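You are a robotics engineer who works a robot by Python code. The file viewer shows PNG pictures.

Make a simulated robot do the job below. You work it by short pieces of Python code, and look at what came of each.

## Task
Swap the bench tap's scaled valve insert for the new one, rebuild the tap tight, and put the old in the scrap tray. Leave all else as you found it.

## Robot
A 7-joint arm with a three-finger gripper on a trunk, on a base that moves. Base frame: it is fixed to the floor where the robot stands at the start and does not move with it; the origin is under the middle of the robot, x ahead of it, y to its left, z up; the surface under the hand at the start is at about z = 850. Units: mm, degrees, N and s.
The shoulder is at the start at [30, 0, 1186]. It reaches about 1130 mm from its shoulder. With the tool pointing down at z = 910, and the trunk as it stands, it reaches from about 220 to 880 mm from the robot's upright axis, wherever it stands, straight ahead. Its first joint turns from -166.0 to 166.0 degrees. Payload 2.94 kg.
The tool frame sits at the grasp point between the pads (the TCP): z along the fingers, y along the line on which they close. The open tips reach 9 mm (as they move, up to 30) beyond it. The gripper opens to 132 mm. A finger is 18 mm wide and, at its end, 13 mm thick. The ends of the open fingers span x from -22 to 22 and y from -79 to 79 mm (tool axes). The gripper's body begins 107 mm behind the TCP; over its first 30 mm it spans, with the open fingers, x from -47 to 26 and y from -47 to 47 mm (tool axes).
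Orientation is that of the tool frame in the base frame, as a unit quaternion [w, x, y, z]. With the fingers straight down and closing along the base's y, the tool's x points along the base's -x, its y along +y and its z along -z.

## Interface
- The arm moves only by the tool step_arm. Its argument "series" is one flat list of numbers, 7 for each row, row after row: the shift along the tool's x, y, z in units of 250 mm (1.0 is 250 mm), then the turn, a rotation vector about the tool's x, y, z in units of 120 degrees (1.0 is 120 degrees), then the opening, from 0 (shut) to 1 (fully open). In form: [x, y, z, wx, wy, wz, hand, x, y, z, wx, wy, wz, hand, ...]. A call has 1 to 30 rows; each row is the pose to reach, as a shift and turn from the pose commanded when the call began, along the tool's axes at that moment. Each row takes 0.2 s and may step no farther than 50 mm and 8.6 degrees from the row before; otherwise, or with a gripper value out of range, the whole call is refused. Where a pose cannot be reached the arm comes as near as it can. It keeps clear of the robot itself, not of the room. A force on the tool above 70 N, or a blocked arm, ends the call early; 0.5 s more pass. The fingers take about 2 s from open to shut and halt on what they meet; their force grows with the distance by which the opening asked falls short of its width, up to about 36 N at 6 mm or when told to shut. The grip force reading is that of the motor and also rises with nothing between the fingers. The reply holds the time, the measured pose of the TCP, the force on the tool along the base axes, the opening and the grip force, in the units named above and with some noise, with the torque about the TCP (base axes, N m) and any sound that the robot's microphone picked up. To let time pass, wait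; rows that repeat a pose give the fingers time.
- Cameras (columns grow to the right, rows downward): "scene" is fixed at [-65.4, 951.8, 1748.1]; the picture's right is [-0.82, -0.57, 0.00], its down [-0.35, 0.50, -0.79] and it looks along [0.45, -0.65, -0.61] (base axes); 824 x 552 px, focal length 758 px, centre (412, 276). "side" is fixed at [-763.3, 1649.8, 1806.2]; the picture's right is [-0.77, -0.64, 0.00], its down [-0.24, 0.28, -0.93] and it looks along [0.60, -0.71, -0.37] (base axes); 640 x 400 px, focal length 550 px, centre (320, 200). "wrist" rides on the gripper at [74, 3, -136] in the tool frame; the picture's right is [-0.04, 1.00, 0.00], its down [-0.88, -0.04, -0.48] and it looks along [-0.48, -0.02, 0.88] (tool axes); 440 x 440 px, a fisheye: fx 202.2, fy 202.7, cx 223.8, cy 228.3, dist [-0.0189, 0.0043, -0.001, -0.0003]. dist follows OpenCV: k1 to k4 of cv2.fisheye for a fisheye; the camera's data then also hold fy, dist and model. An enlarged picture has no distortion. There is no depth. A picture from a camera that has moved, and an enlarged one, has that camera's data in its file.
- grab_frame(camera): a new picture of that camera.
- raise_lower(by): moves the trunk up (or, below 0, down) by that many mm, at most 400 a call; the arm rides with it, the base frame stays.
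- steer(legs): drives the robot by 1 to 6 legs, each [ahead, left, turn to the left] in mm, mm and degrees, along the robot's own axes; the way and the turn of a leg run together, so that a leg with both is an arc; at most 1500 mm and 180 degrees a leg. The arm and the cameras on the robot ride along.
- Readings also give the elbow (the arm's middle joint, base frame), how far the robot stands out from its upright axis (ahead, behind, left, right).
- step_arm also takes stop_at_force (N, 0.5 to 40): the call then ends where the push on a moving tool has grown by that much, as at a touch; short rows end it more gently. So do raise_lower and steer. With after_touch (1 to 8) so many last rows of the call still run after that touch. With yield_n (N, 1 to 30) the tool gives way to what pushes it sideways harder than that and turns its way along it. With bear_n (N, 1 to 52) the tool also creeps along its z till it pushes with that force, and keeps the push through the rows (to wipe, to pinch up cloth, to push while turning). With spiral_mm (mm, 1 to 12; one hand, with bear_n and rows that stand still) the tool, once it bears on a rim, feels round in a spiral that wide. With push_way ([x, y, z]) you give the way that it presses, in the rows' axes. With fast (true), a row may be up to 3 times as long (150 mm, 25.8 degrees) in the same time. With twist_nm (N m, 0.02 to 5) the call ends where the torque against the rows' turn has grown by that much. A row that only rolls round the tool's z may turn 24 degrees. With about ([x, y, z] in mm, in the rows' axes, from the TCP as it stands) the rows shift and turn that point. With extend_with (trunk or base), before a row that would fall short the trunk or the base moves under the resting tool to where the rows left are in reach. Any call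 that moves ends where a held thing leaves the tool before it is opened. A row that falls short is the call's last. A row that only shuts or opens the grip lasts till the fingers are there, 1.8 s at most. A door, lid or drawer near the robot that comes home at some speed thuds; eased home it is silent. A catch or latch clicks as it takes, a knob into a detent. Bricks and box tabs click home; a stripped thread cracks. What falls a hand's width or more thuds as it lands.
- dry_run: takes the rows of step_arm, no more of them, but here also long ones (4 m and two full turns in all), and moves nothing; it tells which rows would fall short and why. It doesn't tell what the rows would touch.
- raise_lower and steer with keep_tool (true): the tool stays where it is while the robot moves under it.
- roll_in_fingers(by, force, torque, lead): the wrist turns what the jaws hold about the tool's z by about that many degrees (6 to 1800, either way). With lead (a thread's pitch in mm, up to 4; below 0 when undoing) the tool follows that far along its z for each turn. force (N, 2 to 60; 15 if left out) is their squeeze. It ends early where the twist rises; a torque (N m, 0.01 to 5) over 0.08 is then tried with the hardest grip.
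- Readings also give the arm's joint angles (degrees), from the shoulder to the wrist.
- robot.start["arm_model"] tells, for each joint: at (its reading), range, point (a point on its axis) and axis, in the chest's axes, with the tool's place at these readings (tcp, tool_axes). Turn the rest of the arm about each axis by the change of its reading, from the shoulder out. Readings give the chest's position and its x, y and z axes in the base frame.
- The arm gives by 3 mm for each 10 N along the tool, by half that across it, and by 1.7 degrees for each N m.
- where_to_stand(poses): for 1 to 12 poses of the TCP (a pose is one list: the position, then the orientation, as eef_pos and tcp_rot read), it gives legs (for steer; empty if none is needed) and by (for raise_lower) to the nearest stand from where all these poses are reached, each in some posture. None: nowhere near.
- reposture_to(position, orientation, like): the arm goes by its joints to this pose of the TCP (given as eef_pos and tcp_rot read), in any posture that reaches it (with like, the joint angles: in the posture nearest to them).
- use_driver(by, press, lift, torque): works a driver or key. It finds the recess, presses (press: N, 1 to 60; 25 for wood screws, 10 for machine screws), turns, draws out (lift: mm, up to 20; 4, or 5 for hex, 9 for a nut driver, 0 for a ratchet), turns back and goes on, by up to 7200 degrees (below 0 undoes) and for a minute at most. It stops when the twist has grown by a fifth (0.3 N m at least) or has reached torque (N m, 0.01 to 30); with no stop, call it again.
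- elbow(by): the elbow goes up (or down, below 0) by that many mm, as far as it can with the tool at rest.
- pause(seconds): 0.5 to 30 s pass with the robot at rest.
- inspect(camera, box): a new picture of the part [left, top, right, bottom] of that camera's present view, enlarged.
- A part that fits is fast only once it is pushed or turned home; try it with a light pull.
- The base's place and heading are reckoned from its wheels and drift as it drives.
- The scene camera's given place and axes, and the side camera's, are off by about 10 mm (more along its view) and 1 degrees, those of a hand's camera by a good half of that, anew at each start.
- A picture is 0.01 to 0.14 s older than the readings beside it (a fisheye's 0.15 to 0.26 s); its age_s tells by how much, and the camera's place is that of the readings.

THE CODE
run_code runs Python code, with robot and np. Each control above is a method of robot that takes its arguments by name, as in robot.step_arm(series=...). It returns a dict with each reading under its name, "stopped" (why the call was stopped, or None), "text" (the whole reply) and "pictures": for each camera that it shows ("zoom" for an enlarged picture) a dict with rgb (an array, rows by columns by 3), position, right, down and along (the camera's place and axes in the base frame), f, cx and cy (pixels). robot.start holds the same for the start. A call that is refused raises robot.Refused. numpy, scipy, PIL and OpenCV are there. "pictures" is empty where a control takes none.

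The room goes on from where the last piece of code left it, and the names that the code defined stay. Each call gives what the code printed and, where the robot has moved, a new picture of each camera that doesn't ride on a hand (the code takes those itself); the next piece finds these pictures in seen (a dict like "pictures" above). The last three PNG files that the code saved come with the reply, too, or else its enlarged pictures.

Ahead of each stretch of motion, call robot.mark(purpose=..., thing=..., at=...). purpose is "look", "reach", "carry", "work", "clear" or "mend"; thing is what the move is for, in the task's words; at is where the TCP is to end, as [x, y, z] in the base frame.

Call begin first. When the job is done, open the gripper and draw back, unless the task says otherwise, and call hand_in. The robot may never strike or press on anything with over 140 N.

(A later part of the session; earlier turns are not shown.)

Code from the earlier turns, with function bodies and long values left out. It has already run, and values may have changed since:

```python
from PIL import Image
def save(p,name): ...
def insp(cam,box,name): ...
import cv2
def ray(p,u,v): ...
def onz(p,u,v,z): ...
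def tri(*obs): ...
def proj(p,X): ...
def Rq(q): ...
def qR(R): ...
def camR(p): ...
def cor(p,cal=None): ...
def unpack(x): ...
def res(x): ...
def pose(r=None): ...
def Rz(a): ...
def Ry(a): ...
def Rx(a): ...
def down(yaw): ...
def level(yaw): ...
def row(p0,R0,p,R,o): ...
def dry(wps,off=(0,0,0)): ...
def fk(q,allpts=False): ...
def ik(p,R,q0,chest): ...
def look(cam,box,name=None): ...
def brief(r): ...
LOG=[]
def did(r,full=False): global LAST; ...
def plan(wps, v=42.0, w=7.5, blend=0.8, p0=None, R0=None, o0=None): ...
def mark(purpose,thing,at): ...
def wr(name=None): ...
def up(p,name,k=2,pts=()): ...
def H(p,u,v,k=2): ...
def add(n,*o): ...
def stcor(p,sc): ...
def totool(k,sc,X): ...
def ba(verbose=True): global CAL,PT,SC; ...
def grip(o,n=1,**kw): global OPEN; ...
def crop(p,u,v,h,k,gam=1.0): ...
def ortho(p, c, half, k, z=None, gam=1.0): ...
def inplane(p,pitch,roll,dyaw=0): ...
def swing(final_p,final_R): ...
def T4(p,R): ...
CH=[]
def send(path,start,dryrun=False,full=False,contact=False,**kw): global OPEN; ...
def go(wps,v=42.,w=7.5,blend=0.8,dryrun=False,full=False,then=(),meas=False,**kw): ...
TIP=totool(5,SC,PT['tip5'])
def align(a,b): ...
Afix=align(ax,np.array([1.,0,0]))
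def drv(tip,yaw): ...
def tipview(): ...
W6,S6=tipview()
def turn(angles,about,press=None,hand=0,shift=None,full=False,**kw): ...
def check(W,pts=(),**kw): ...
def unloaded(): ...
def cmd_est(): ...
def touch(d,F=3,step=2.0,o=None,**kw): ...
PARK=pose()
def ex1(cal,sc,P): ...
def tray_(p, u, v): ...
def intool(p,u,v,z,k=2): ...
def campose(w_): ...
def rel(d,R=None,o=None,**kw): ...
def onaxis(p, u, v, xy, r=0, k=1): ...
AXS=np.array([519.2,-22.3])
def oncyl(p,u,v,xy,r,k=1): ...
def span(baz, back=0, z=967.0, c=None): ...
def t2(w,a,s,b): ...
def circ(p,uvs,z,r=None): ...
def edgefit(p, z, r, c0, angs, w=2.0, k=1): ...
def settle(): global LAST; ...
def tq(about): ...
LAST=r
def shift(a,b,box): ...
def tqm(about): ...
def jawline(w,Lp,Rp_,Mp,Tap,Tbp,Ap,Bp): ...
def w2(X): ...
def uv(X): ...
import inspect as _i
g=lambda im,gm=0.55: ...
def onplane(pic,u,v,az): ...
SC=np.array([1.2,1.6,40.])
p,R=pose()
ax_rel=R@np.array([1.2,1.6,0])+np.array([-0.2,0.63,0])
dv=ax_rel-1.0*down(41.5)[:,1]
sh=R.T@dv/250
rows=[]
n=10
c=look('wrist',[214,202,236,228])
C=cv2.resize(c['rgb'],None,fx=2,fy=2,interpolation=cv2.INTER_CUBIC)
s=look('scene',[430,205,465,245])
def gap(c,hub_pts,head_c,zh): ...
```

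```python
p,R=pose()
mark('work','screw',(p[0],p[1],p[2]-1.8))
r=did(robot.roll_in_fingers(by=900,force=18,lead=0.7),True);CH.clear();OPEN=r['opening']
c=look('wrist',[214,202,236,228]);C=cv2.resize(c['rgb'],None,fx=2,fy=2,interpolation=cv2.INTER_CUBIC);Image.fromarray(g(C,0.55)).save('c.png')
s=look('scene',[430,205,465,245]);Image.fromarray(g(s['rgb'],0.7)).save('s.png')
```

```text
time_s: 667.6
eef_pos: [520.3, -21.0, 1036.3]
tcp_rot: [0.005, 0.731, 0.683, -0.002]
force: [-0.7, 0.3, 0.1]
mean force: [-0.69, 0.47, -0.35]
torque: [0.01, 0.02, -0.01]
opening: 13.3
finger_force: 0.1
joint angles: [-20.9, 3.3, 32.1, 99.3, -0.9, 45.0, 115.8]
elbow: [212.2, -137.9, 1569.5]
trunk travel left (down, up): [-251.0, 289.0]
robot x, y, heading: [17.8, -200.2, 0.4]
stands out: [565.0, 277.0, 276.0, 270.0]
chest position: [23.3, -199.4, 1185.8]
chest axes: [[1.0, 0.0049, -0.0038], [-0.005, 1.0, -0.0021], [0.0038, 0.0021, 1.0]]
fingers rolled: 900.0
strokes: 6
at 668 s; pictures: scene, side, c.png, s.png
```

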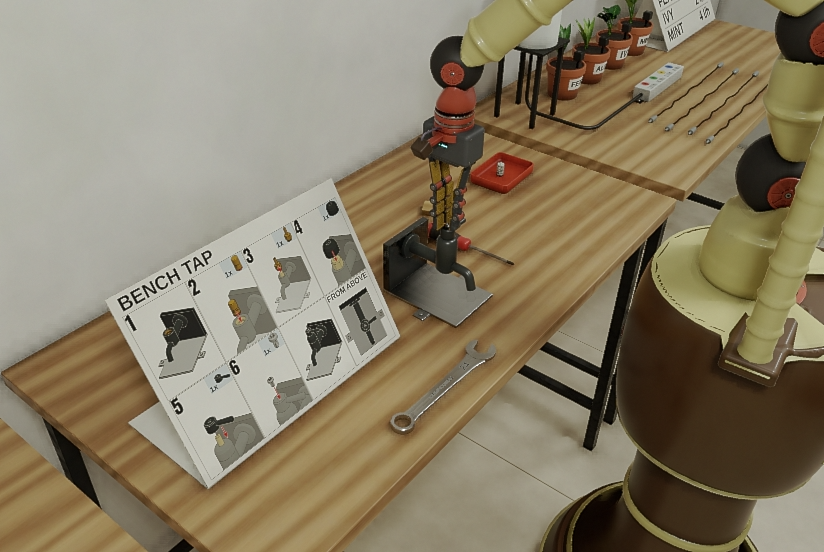

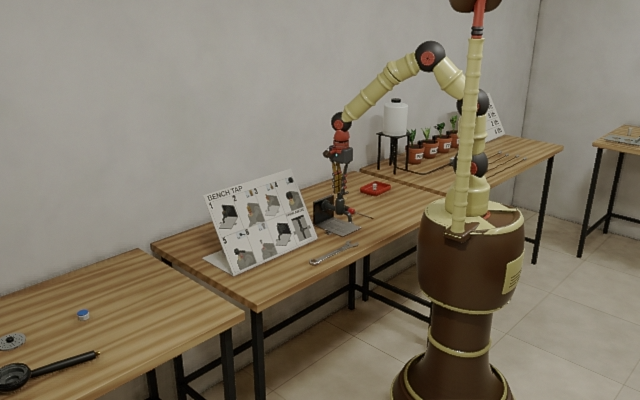

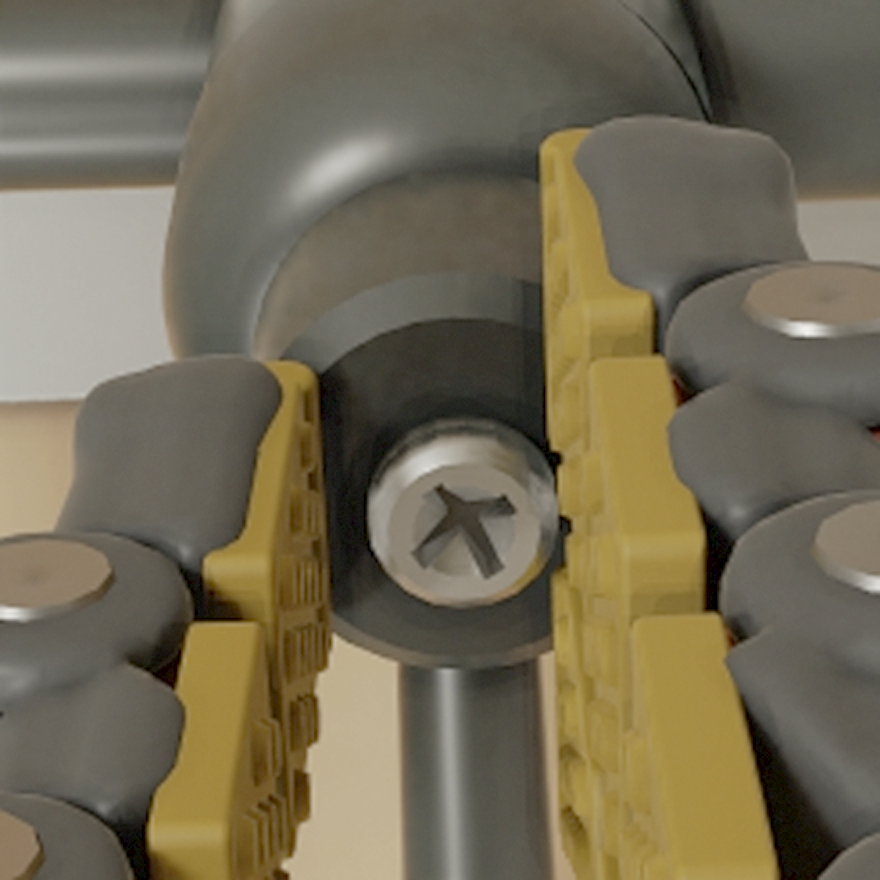

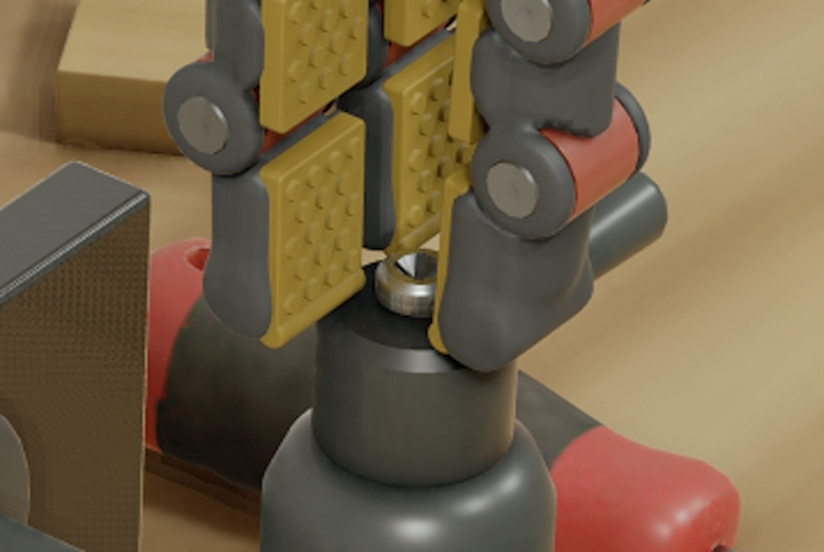

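```python
gap(c,[(460,317),(465,652),(370,340),(540,330),(360,622),(545,634)],(463,531),32.0)
print(onaxis(s,418,265,AXS), onaxis(s,419,303,AXS))
```

```text
hub axis [-0.57  2.12] [0.06 0.14 0.1  0.14 0.08 0.08] head [-0.57  2.02 26.15] head top over hub 5.849999999999913
(array([ 519.53,  -22.1 , 1011.72]), 0.3843840646123343) (array([ 519.18,  -22.31, 1005.97]), -0.02104363998565719)
at 668 s; pictures: none, as the robot has not moved
```

```python
p,R=pose()
mark('work','screw',(p[0],p[1],p[2]-0.2))
r=did(robot.roll_in_fingers(by=540,force=18,lead=0.1),True);CH.clear();OPEN=r['opening']
c=look('wrist',[214,202,236,228]);C=cv2.resize(c['rgb'],None,fx=2,fy=2,interpolation=cv2.INTER_CUBIC);Image.fromarray(g(C,0.55)).save('c.png')
s=look('scene',[430,205,465,245]);Image.fromarray(g(s['rgb'],0.7)).save('s.png')
```

```text
time_s: 702.9
eef_pos: [520.1, -23.8, 1036.5]
tcp_rot: [0.008, 0.729, 0.685, -0.002]
force: [0.1, 0.4, -0.1]
mean force: [-0.23, -0.34, -1.21]
torque: [-0.02, 0.01, 0.0]
opening: 12.8
finger_force: 0.0
joint angles: [-20.9, 3.0, 32.4, 99.2, -1.2, 45.0, 115.7]
elbow: [212.3, -136.3, 1568.8]
trunk travel left (down, up): [-251.0, 289.0]
robot x, y, heading: [17.8, -200.2, 0.4]
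stands out: [564.0, 277.0, 275.0, 270.0]
chest position: [23.3, -199.3, 1185.8]
chest axes: [[1.0, 0.005, -0.0038], [-0.005, 1.0, -0.0021], [0.0038, 0.0021, 1.0]]
fingers rolled: 540.0
strokes: 4
at 703 s; pictures: scene, side, c.png, s.png
```

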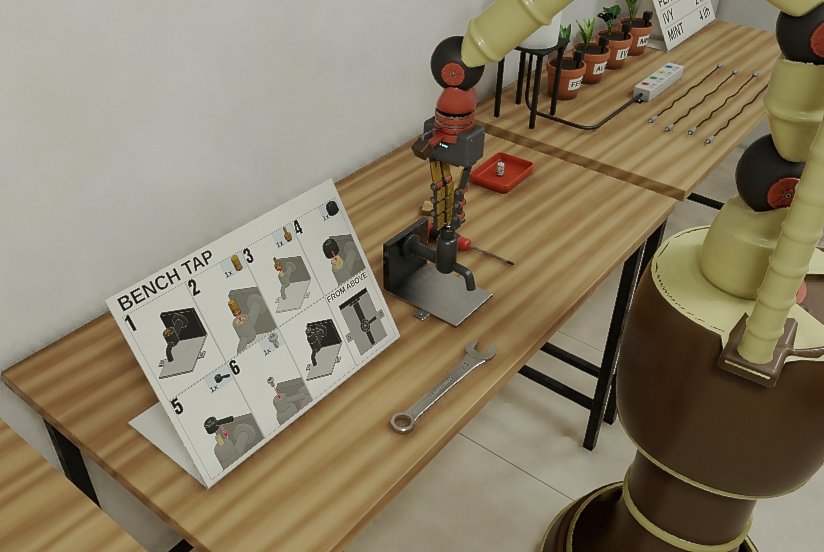

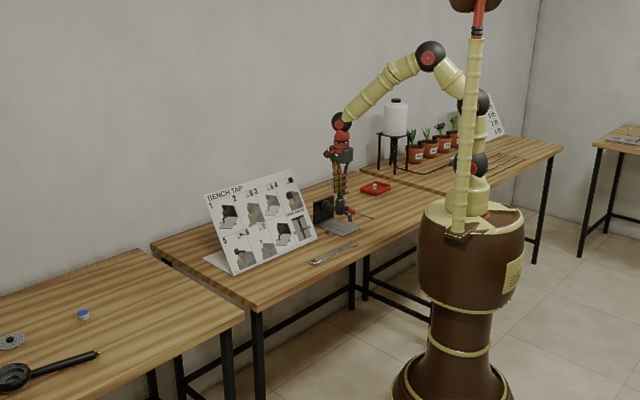

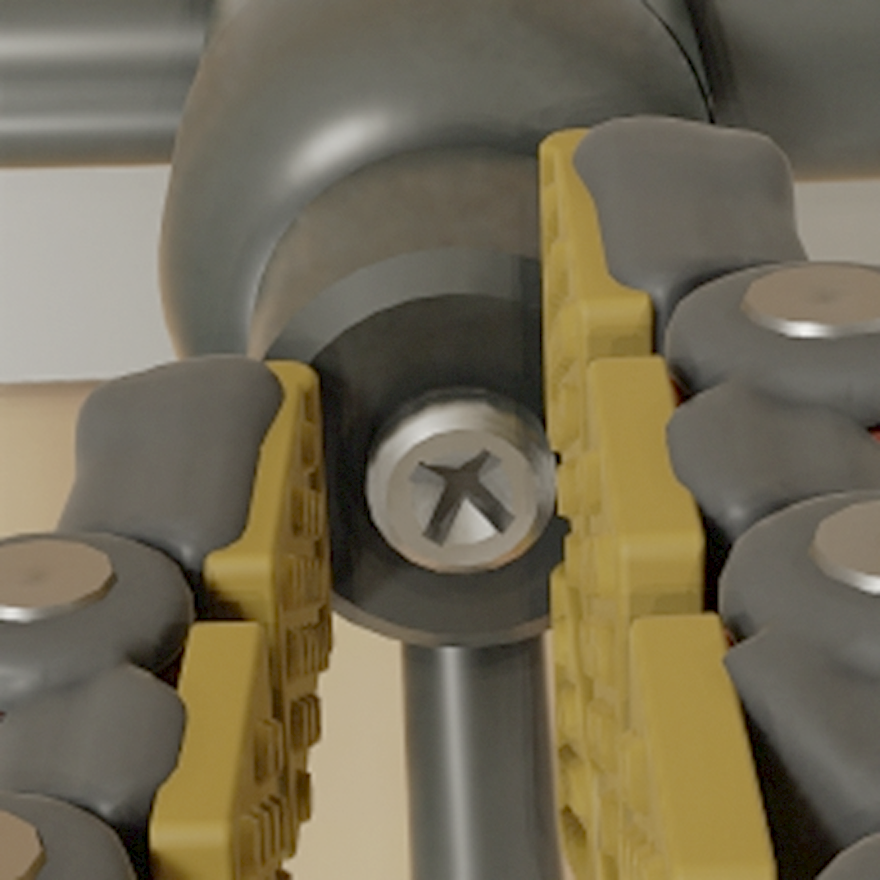

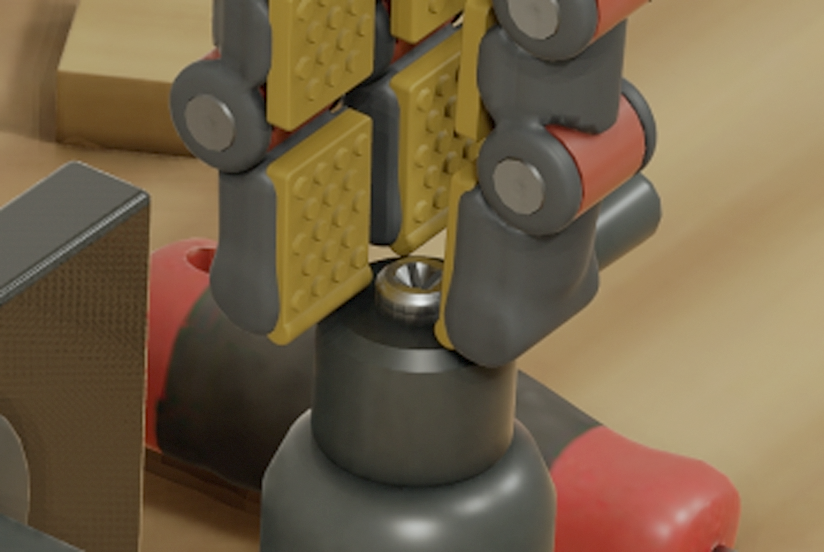

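```python
gap(c,[(460,294),(463,629),(370,316),(540,307),(360,599),(545,612)],(461,494),31.6)
s2=look('scene',[420,195,478,245])
def crop(p): return cv2.resize(g(p['rgb'][280:420,320:490],0.7),None,fx=4,fy=4,interpolation=cv2.INTER_CUBIC)
Image.fromarray(np.concatenate([crop(S6),crop(s2)],1)).save('cmp.png')
# wing azimuths of the recess
p,R=pose()
P=[p+R@intool(c,u,v,27.0) for u,v in [(415,470),(494,455),(509,534),(433,541)]]
for i,j in ((0,2),(1,3)):
    d=P[j]-P[i];print(np.degrees(np.arctan2(d[1],d[0]))%90)
```

```text
hub axis [1.11 2.19] [-0.04  0.03  0.07  0.04 -0.01  0.03] head [ 1.12  1.97 27.6 ] head top over hub 3.9999999999998934
47.557196385996264
51.829420963416
at 703 s; pictures: cmp.png
```

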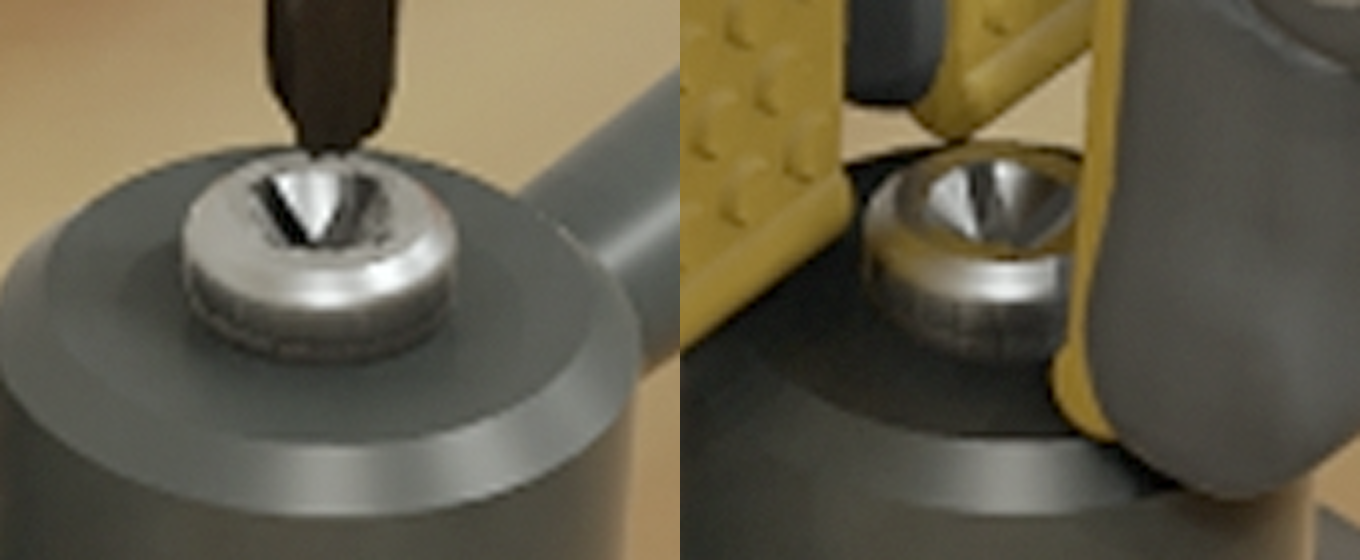

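```python
p,R=pose()
Pp,Rp=PARK
mark('reach','screwdriver',Pp)
W=[((p[0],p[1],1058),R,14,14),((545,-62,1075),down(-65),30),((605,-150,1020),down(-15),46),((Pp[0],Pp[1],965),Rp,50),((Pp[0],Pp[1],925),Rp,50,18)]
check(W)
r=go(W,meas=True)
r=settle()
w=wr();up(w,'w.png')
s=look('scene',[415,200,525,285],'s.png')
```

```text
[ 520.  -24. 1037.] [-21.   4.  32.  99.  -1.  45. 116.] 0.0
[ 520.  -24. 1043.] [-21.   4.  32.  99.  -1.  46. 115.] 0.0
[ 521.  -26. 1054.] [-21.   3.  31.  98.  -1.  47. 114.] 0.0
[ 526.  -32. 1061.] [-20.   3.  31.  98.  -1.  48. 108.] 0.0
[ 532.  -42. 1066.] [-18.   3.  31.  98.  -1.  49.  99.] 0.0
[ 539.  -52. 1070.] [-17.   3.  30.  97.  -0.  50.  90.] 0.0
[ 546.  -63. 1072.] [-16.   4.  30.  96.  -0.  50.  81.] 0.0
[ 554.  -75. 1067.] [-14.   5.  30.  96.  -0.  50.  72.] 0.0
[ 563.  -88. 1059.] [-12.   6.  30.  95.  -0.  49.  62.] 0.0
[ 572. -101. 1050.] [-11.   7.  31.  94.  -0.  48.  53.] 0.0
[ 581. -114. 1042.] [-9.  8. 31. 93. -0. 48. 44.] 0.0
[ 590. -127. 1034.] [-8. 10. 31. 92. -0. 47. 36.] 0.0
[ 599. -140. 1025.] [-6. 11. 31. 91. -0. 47. 27.] 0.0
[ 608. -153. 1012.] [-5. 13. 31. 90. -0. 46. 18.] 0.0
[ 619. -163.  991.] [-4. 15. 32. 89. -0. 43. 10.] 0.0
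[ 628. -172.  969.] [-3. 17. 33. 88. -1. 41.  3.] 0.0
[ 632. -175.  950.] [-3. 19. 34. 87. -1. 39.  0.] 0.0
[ 632. -175.  934.] [-3. 20. 34. 87. -1. 37.  0.] 0.0
[ 632. -175.  926.] [-3. 21. 35. 87. -1. 37.  0.] 0.0
[ 632. -175.  925.] [-3. 21. 35. 86. -1. 36.  0.] 0.0
20 rows
t 707.2 pos [630.9, -173.5, 923.5] q [0.018, -0.024, 1.0, -0.002] F [0.6, 0.9, -0.2] T [0.0, -0.05, 0.0] open 49.5 grip 0.1 stop None
   joints [-2.5, 19.4, 35.0, 87.4, -0.4, 35.9, 0.4]
   err [-1.2  1.4 -1.5] [ 0.01 -0.11 -0.23]
t 707.7 pos [630.9, -173.5, 923.6] q [0.018, -0.024, 1.0, -0.002] F [-0.3, 0.0, 0.0] T [0.0, -0.01, -0.01] open 49.5 grip 0.1 stop None
   joints [-2.5, 19.4, 35.0, 87.4, -0.4, 35.9, 0.4]
at 708 s; pictures: scene, side, w.png, s.png
```

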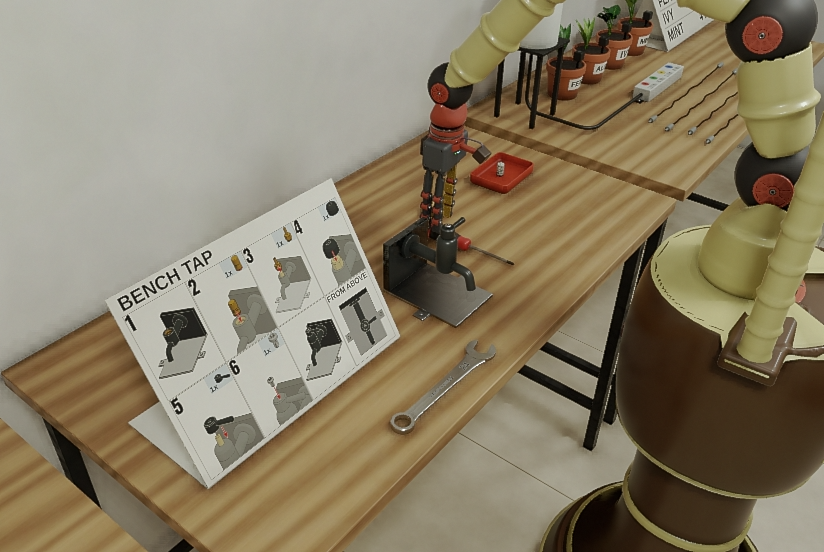

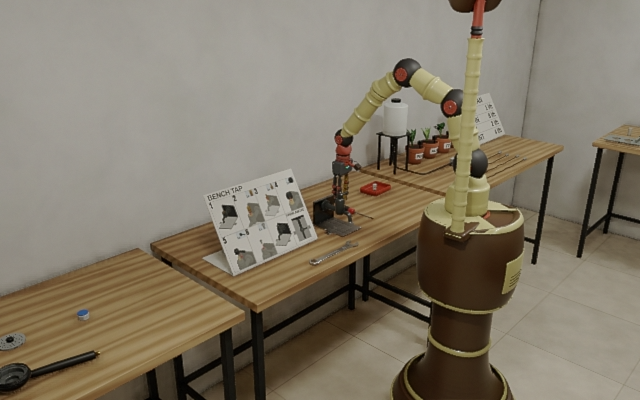

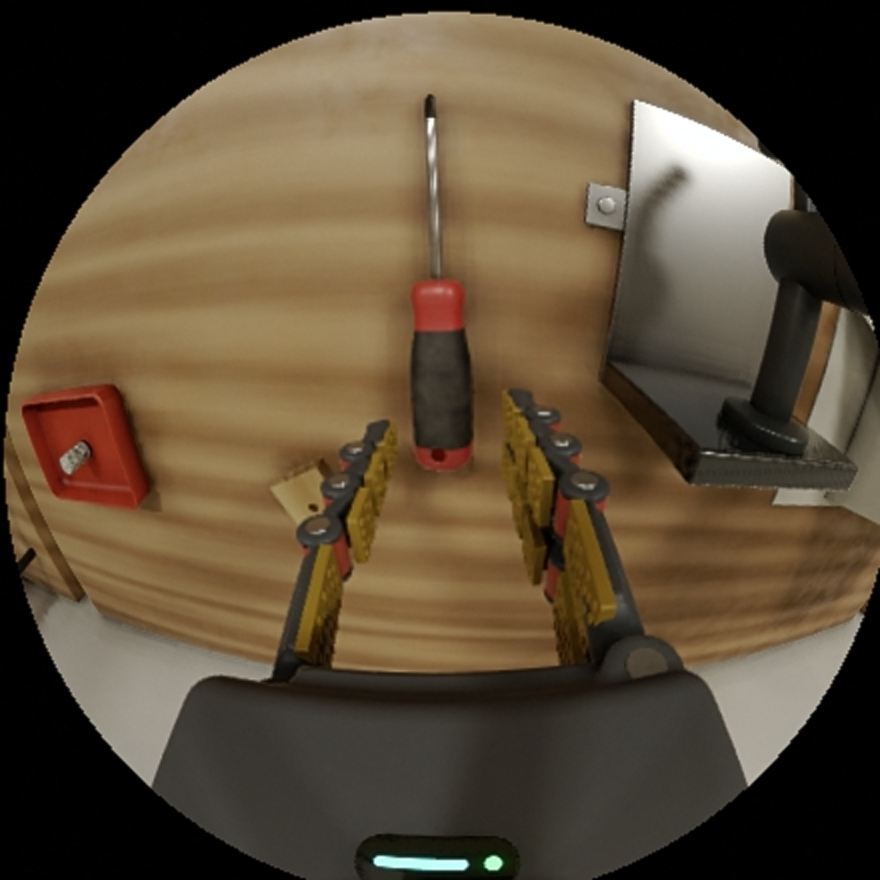

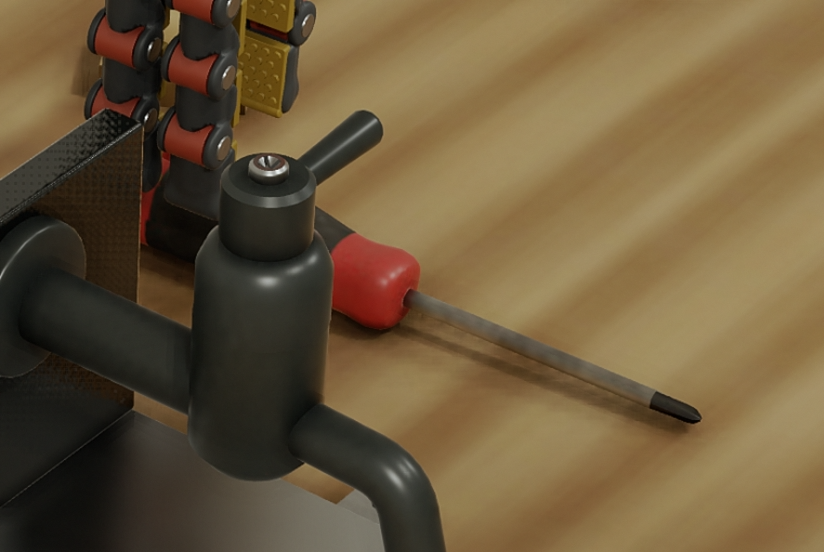

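```python
p,R=pose()
Xt,e=t2(w,(430,95),s,(702,418));print(Xt,e,R.T@(Xt-p))
Xs,e=t2(w,(431,118),s,(653,400));print(Xs,e,R.T@(Xs-p))
for nm,(u,v),z in [('tip',(430,95),853),('collar',(438,305),862),('mid',(442,390),865),('butt',(444,470),866)]:
    X=onz(cor(w),u/2,v/2,z);print(nm,X,R.T@(X-p),Rp.T@(X-Pp))
a=look('wrist',[203,35,227,70]);Image.fromarray(g(cv2.resize(a['rgb'],None,fx=2,fy=2,interpolation=cv2.INTER_CUBIC),0.6)).save('a.png')
b=look('scene',[500,254,520,270]);Image.fromarray(g(b['rgb'],0.6)).save('b.png')
```

```text
[ 457.7  -185.23  855.71] [0.7, 0.7] [175.89  -3.1   61.63]
[ 473.07 -183.88  857.12] [0.4, 0.4] [160.43  -2.49  60.78]
tip [ 457.21 -184.97  853.  ] [176.46  -2.79  64.33] [176.11  -0.83  24.55]
collar [ 572.69 -179.87  862.  ] [60.62 -3.28 59.48] [60.28 -1.78 19.48]
mid [ 617.47 -177.62  865.  ] [15.71 -3.19 58.09] [15.37 -1.87 18.  ]
butt [ 666.29 -176.32  866.  ] [-33.12  -4.24  58.85] [-33.45  -3.11  18.66]
at 708 s; pictures: a.png, b.png
```

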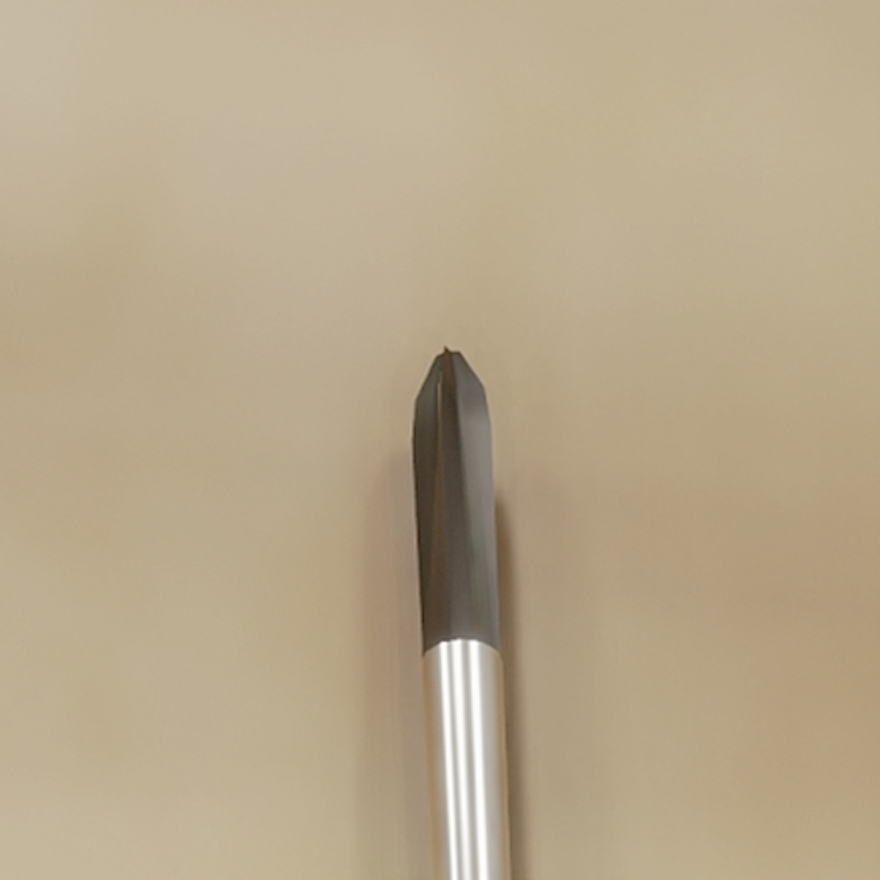

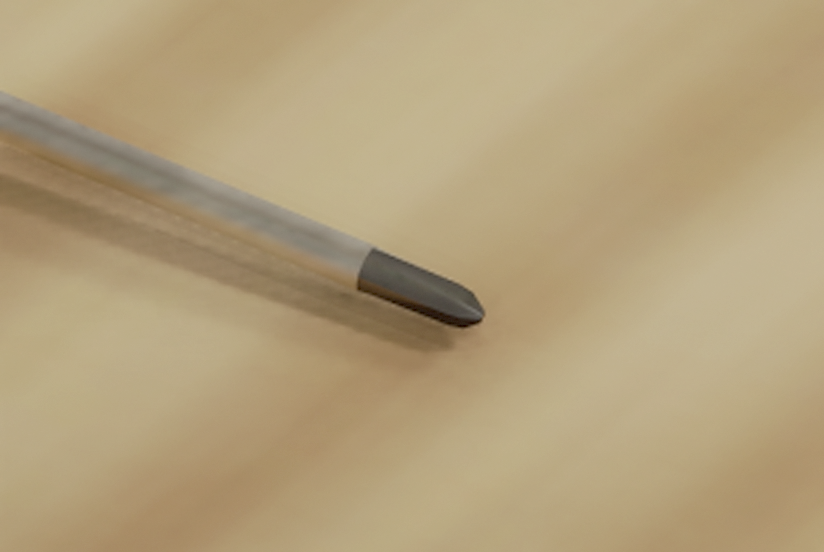

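```python
p,R=pose()
q=p+R@np.array([0.3,-3.8,39.8])
mark('reach','screwdriver',q)
W=[(p+R@np.array([0.2,-3.8,16]),R,50,12),(q,R,48,10)]
r=go(W,meas=True,then=[0],blend=0.3);OPEN=0
print(r['opening'],r['finger_force'],r['force'])
r=settle()
w=wr();up(w,'w.png')
a=look('wrist',[200,14,238,60]);Image.fromarray(g(cv2.resize(a['rgb'],None,fx=2,fy=2,interpolation=cv2.INTER_CUBIC),0.6)).save('a.png')
b=look('scene',[500,254,520,270]);Image.fromarray(g(b['rgb'],0.6)).save('b.png')
```

```text
6 rows
t 709.9 pos [633.5, -176.6, 883.6] q [0.018, -0.024, 1.0, -0.002] F [-0.1, 0.2, 0.0] T [0.03, -0.03, -0.02] open 33.1 grip 36.2 stop None
   joints [-2.2, 22.8, 36.5, 86.0, -0.3, 32.3, 0.0]
   err [ 1.28  0.83 -0.23] [0. 0. 0.]
33.1 36.2 [-0.1, 0.2, 0.0]
t 710.4 pos [633.5, -176.6, 883.6] q [0.018, -0.024, 1.0, -0.002] F [0.2, -0.5, 0.3] T [0.0, -0.08, -0.02] open 33.1 grip 36.1 stop None
   joints [-2.2, 22.8, 36.5, 86.0, -0.3, 32.3, 0.0]
at 710 s; pictures: scene, side, w.png, a.png, b.png
```

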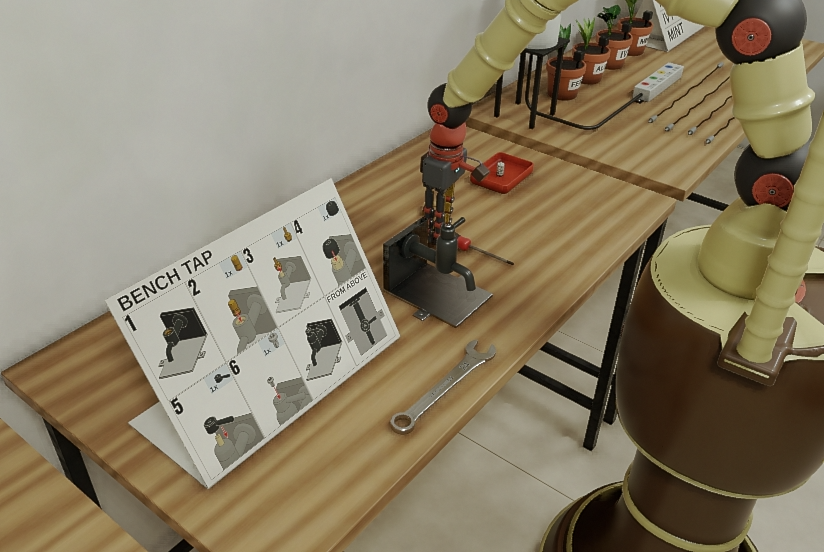

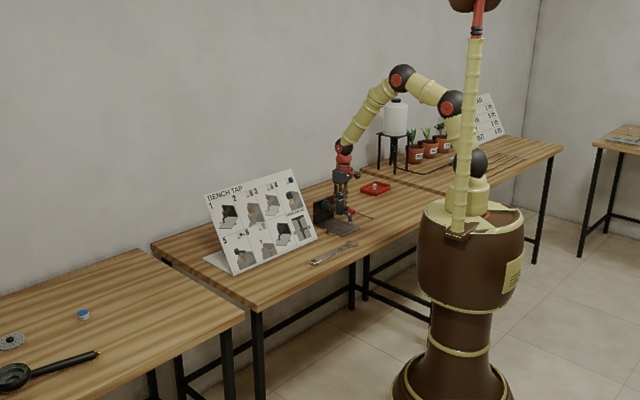

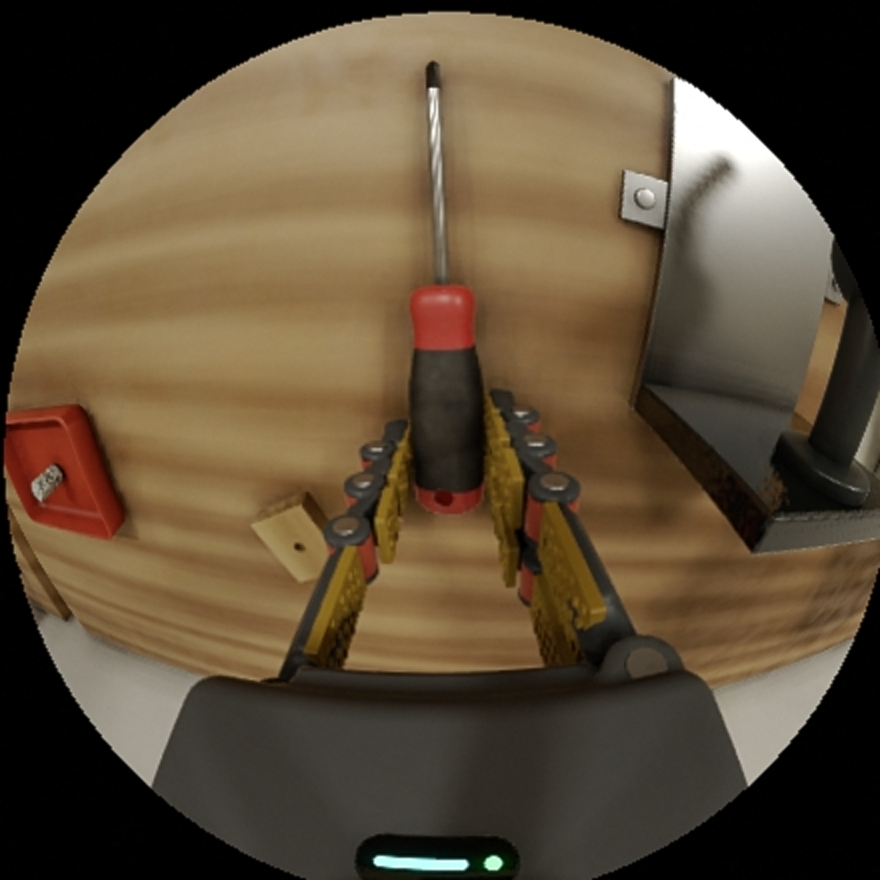

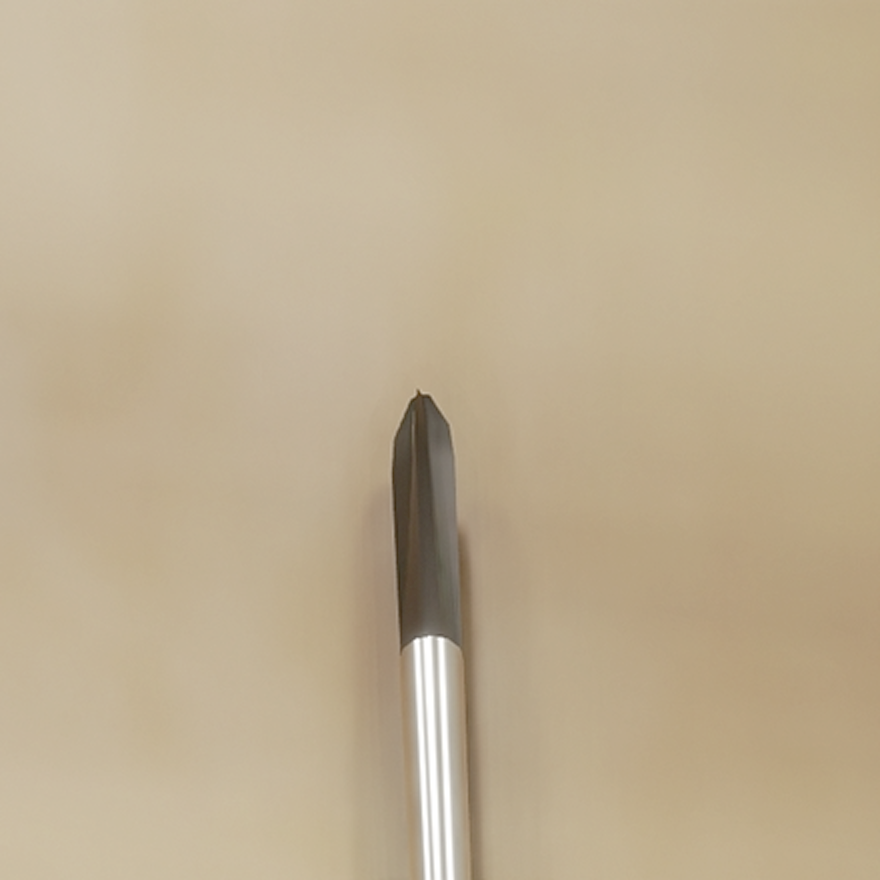

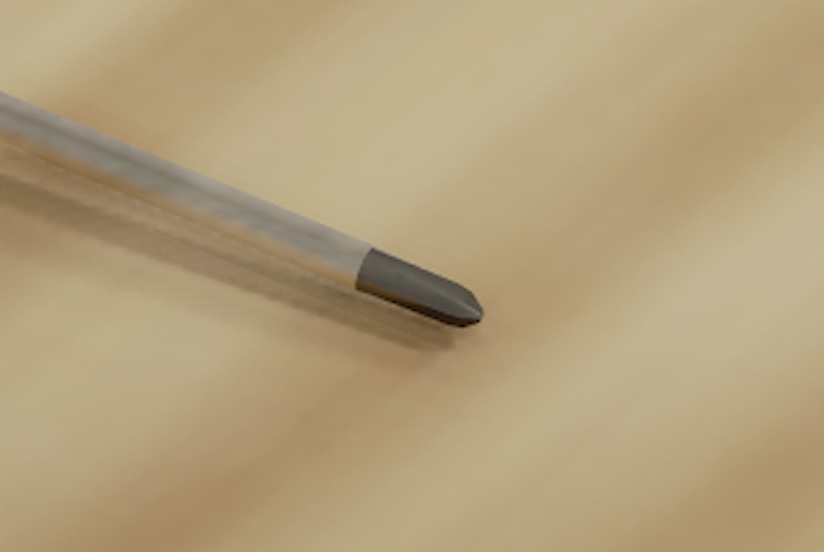

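```python
p,R=pose();PARK2=(p.copy(),R.copy())
Xt,e=t2(a,(421,393),b,(483,314));T_old=TIP.copy();print(Xt,e,R.T@(Xt-p),T_old)
print(Afix)
TIP=R.T@(Xt-p)
YW=40
tipt=np.array([AXS[0]+1.0,AXS[1],1018.])
pf,Rf=drv(tipt,YW);print(pf,Rf)
def upW():
    W=[((p[0],p[1],915),R,0,20)]
    for q,pi in [((630,-170,970),12),((610,-166,1070),35),((575,-140,1165),62),((530,-80,1222),84)]:
        W.append((q,inplane(q,pi,0),0))
    W+= [((pf[0],pf[1]-6,pf[2]+28),drv(tipt,YW-6)[1],0),(pf,Rf,0,14)]
    return W
W=upW()
check(W,[TIP,np.array([74,3,-136.])])
print(go(W,meas=True,dryrun=True))
```

```text
[ 457.45 -184.96  856.14] [0.1, 0.1] [177.12   0.22  21.12] [175.67   2.08  19.81]
[[ 1.    0.01  0.02]
 [-0.01  1.   -0.  ]
 [-0.02 -0.    1.  ]]
[ 504.97  -32.26 1195.44] [[-0.   -0.64  0.77]
 [-0.02  0.77  0.64]
 [-1.   -0.01 -0.02]]
[ 634. -177.  885.] [ 457. -185.  857.] [ 555. -177. 1018.] [-3. 24. 36. 85. -1. 33.  0.] 0.0
[ 633. -177.  895.] [ 457. -185.  867.] [ 554. -177. 1028.] [-3. 23. 36. 86. -1. 34.  0.] 0.0
[ 633. -176.  918.] [ 458. -184.  886.] [ 550. -176. 1049.] [-3. 20. 36. 87. -0. 34.  0.] 0.0
[ 631. -172.  954.] [ 459. -181.  905.] [ 535. -174. 1076.] [-3. 14. 36. 92. -0. 29.  0.] 0.0
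[ 625. -169.  991.] [ 463. -178.  919.] [ 515. -172. 1100.] [-3.  6. 38. 98. -0. 22.  0.] 0.0
[ 619. -168. 1026.] [ 467. -176.  932.] [ 495. -172. 1118.] [ -3.  -1.  39. 103.  -0.  14.   0.] 0.0
[ 612. -166. 1058.] [ 474. -174.  945.] [ 476. -171. 1133.] [ -4.  -8.  40. 108.  -0.   7.   0.] 0.0
[ 603. -161. 1088.] [ 482. -169.  958.] [ 459. -168. 1144.] [ -4. -12.  39. 114.  -3.  -1.   3.] 0.0
[ 593. -154. 1116.] [ 491. -162.  970.] [ 443. -164. 1152.] [ -5. -18.  40. 119.  -1.  -9.   1.] 0.0
[ 583. -146. 1142.] [ 501. -154.  984.] [ 430. -159. 1158.] [ -6. -23.  42. 123.  -0. -17.   0.] 0.0
[ 572. -134. 1167.] [ 511. -141.  999.] [ 418. -151. 1162.] [ -7. -27.  43. 126.  -0. -25.   0.] 0.0
[ 557. -116. 1187.] [ 519. -122. 1013.] [ 406. -139. 1163.] [ -9. -30.  46. 129.  -0. -34.   1.] 0.0
[ 542.  -97. 1206.] [ 526.  -99. 1028.] [ 397. -125. 1162.] [-12. -33.  48. 131.  -1. -43.   1.] 0.0
[ 529.  -78. 1219.] [ 530.  -77. 1041.] [ 391. -115. 1161.] [-12. -35.  51. 132.  -5. -51.   3.] 0.0
[ 519.  -61. 1223.] [ 528.  -58. 1044.] [ 388. -114. 1158.] [ -9. -35.  52. 132. -17. -56.   8.] 0.0
[ 510.  -47. 1222.] [ 524.  -40. 1044.] [ 389. -114. 1153.] [ -5. -33.  52. 131. -29. -62.  13.] 0.0
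[ 506.  -37. 1215.] [ 521.  -29. 1038.] [ 392. -115. 1144.] [ -2. -31.  54. 130. -37. -66.  15.] 0.0
[ 505.  -34. 1203.] [ 520.  -24. 1025.] [ 396. -118. 1131.] [ -0. -28.  56. 128. -41. -69.  15.] 0.0
[ 505.  -32. 1196.] [ 520.  -23. 1019.] [ 398. -119. 1125.] [  1. -27.  56. 127. -43. -71.  15.] 0.0
[ 505.  -32. 1195.] [ 520.  -22. 1018.] [ 399. -119. 1124.] [  1. -27.  57. 127. -44. -71.  15.] 0.0
20 rows
every row is in reach
None
at 710 s; pictures: scene, side
```

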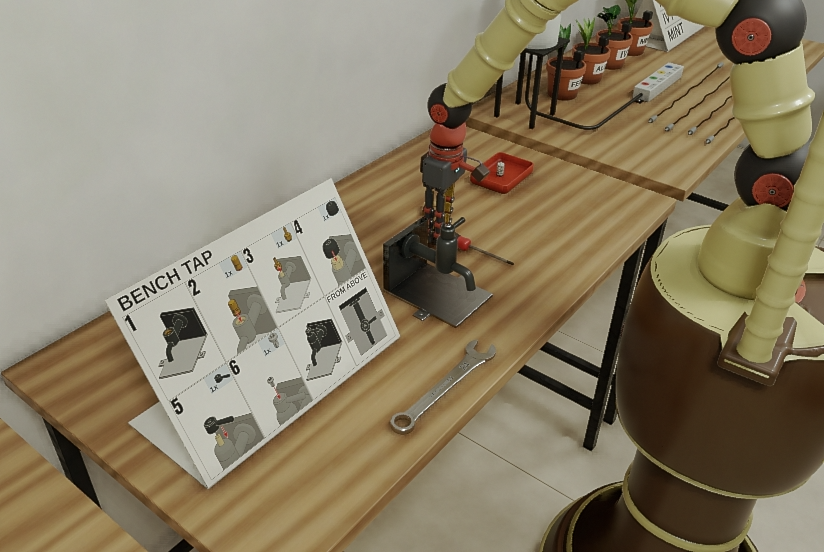

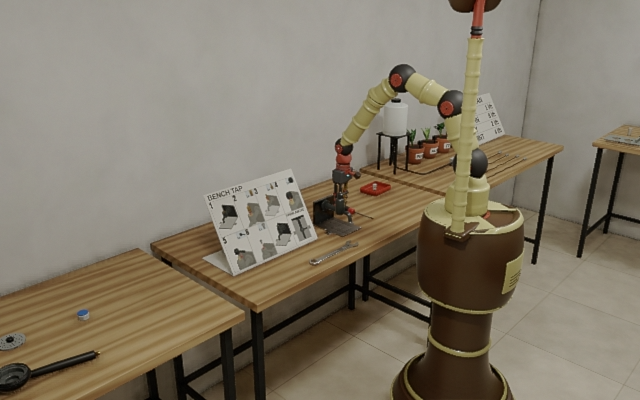

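```python
from scipy.spatial.transform import Rotation as _Rot
axd=np.array([1,-0.001,0.015]);axd/=np.linalg.norm(axd)
Afix=_Rot.from_rotvec(np.cross(axd,[1,0,0])).as_matrix()
pf,Rf=drv(tipt,YW)
mark('carry','screwdriver',pf)
r=go(upW(),meas=True)
r=settle()
a,b=tipview()
p,R=pose();print(p+R@TIP)
```

```text
20 rows
t 714.3 pos [570.2, -136.6, 1170.6] q [0.521, -0.052, 0.851, 0.035] F [0.5, 0.4, -1.1] T [-0.04, -0.02, 0.01] open 33.1 grip 35.8 stop None
   joints [-6.3, -71.0, 89.0, 98.2, 45.3, 1.0, -45.2]
   err [  63.89 -102.13  -24.81] [-10.39  24.41 -32.15]
t 714.9 pos [570.6, -136.4, 1170.2] q [0.522, -0.052, 0.851, 0.035] F [-0.1, -0.3, -0.8] T [0.0, 0.01, 0.04] open 33.1 grip 35.7 stop None
   joints [-6.3, -71.0, 89.0, 98.1, 45.2, 1.0, -45.0]
[ 509.55 -142.98 1002.73]
at 715 s; pictures: scene, side, a.png, b.png
```

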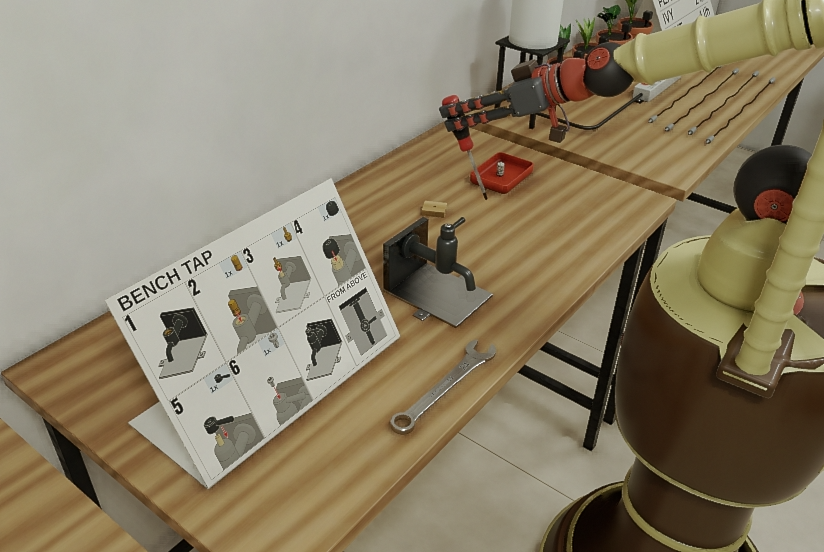

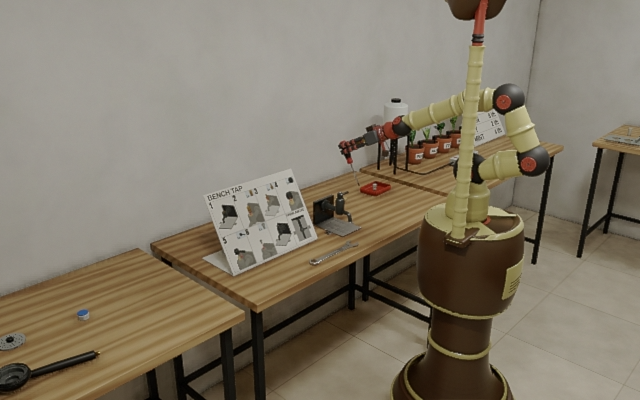

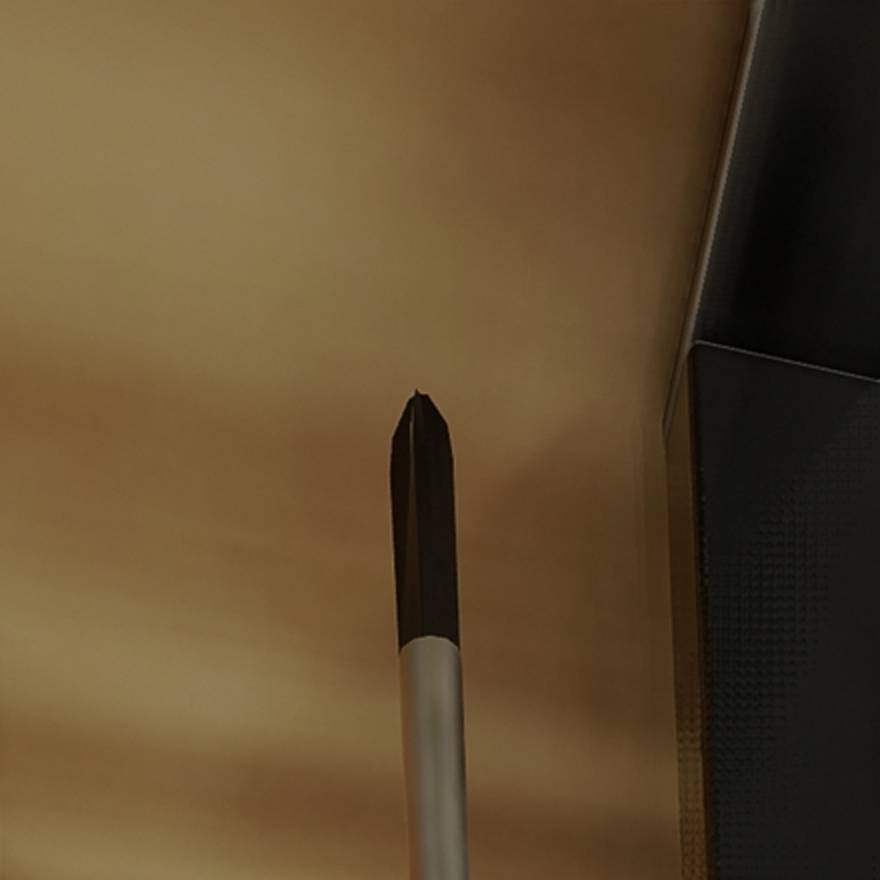

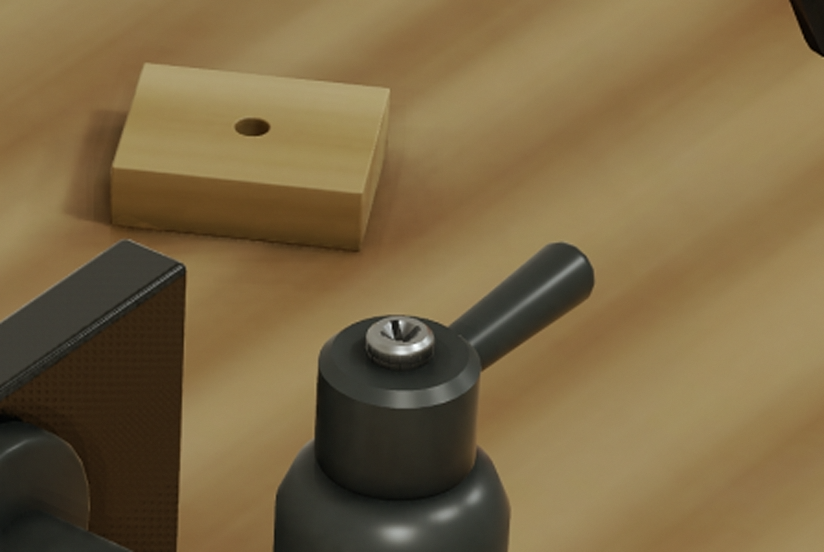

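```python
print(LOG[-1]['text'])
print(LAST['text'])
for j in robot.start['arm_model'] if isinstance(robot.start['arm_model'],list) else [robot.start['arm_model']]: print(j)
```

```text
time_s: 714.3
eef_pos: [570.2, -136.6, 1170.6]
tcp_rot: [0.521, -0.052, 0.851, 0.035]
force: [0.5, 0.4, -1.1]
torque: [-0.04, -0.02, 0.01]
opening: 33.1
finger_force: 35.8
joint angles: [-6.3, -71.0, 89.0, 98.2, 45.3, 1.0, -45.2]
elbow: [-55.1, -212.0, 1437.5]
out of reach, approached as far as the arm can: row 12 (row 12: joint 3 at its end (1 is at the shoulder); short by 31.0 mm and 8.0 degrees)
joints allow a turn about the tool's z of: [330.0, -160.0]
trunk travel left (down, up): [-251.0, 289.0]
robot x, y, heading: [17.8, -200.2, 0.4]
stands out: [587.0, 277.0, 270.0, 270.0]
chest position: [19.6, -201.0, 1163.9]
chest axes: [[1.0, 0.005, -0.0011], [-0.005, 1.0, -0.001], [0.0011, 0.001, 1.0]]
time_s: 714.9
eef_pos: [570.6, -136.4, 1170.2]
tcp_rot: [0.522, -0.052, 0.851, 0.035]
force: [-0.1, -0.3, -0.8]
mean force: [-0.19, -0.03, -0.74]
torque: [0.0, 0.01, 0.04]
opening: 33.1
finger_force: 35.7
joint angles: [-6.3, -71.0, 89.0, 98.1, 45.2, 1.0, -45.0]
elbow: [-55.1, -212.0, 1437.5]
trunk travel left (down, up): [-229.0, 311.0]
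robot x, y, heading: [17.8, -200.2, 0.4]
stands out: [587.0, 277.0, 270.0, 270.0]
chest position: [19.8, -200.9, 1163.9]
chest axes: [[1.0, 0.005, -0.0013], [-0.005, 1.0, -0.001], [0.0013, 0.001, 1.0]]
{'at': [-2.62, -3.52, 17.04, 104.15, -0.01, 62.2, 2.62], 'range': [[-164.0, 164.0], [-84.0, 118.0], [-26.0, 95.0], [2.0, 147.0], [-164.0, 164.0], [-115.0, 115.0], [-172.0, 172.0]], 'point': [[26.7, -1.1, -176.8], [26.1, -1.2, 1.2], [11.6, -2.1, 224.3], [103.5, 1.9, 432.3], [239.8, 8.2, 408.2], [488.6, 19.7, 278.7], [488.9, 19.7, 208.7]], 'axis': [[0.0033, 0.001, -1.0], [-0.0457, 0.999, 0.0009], [-0.0457, 0.999, 0.0009], [-0.0457, 0.999, 0.0009], [0.8863, 0.0409, -0.4614], [-0.0458, 0.999, 0.0007], [0.0056, 0.001, -1.0]], 'slides': [False, False, False, False, False, False, False], 'tcp': [490.0, 19.9, 10.7], 'tool_axes': [[-1.0, 0.0, -0.0056], [0.0, 1.0, 0.001], [0.0056, 0.001, -1.0]]}
at 715 s; pictures: none, as the robot has not moved
```

```python
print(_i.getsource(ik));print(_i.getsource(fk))
q0=np.array(LAST['joint angles']);ch=np.array(LAST['chest position'])
print(fk(q0,ch))
for L in LOG:
    if 'joint angles' in L and abs(L['eef_pos'][2]-1190)<35 and L['time_s']<200: print(L['time_s'],L['eef_pos'],L['joint angles'],L['chest position'][2])
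```

```text
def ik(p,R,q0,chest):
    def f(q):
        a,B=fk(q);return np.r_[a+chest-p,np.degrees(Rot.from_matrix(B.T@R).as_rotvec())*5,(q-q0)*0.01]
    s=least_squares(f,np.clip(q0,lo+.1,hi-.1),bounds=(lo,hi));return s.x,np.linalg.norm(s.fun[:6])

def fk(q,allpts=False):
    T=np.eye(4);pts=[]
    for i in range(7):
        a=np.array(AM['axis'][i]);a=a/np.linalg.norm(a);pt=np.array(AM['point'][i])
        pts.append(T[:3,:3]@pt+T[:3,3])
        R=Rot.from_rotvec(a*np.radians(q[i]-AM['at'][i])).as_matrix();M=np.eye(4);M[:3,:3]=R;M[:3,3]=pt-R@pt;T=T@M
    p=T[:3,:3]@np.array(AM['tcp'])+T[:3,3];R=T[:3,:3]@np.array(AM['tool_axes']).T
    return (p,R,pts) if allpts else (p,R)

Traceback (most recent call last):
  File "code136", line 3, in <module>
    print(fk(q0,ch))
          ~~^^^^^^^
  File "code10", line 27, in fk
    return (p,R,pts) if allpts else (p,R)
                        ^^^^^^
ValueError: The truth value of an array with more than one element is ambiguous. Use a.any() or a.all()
at 715 s; pictures: none, as the robot has not moved
```

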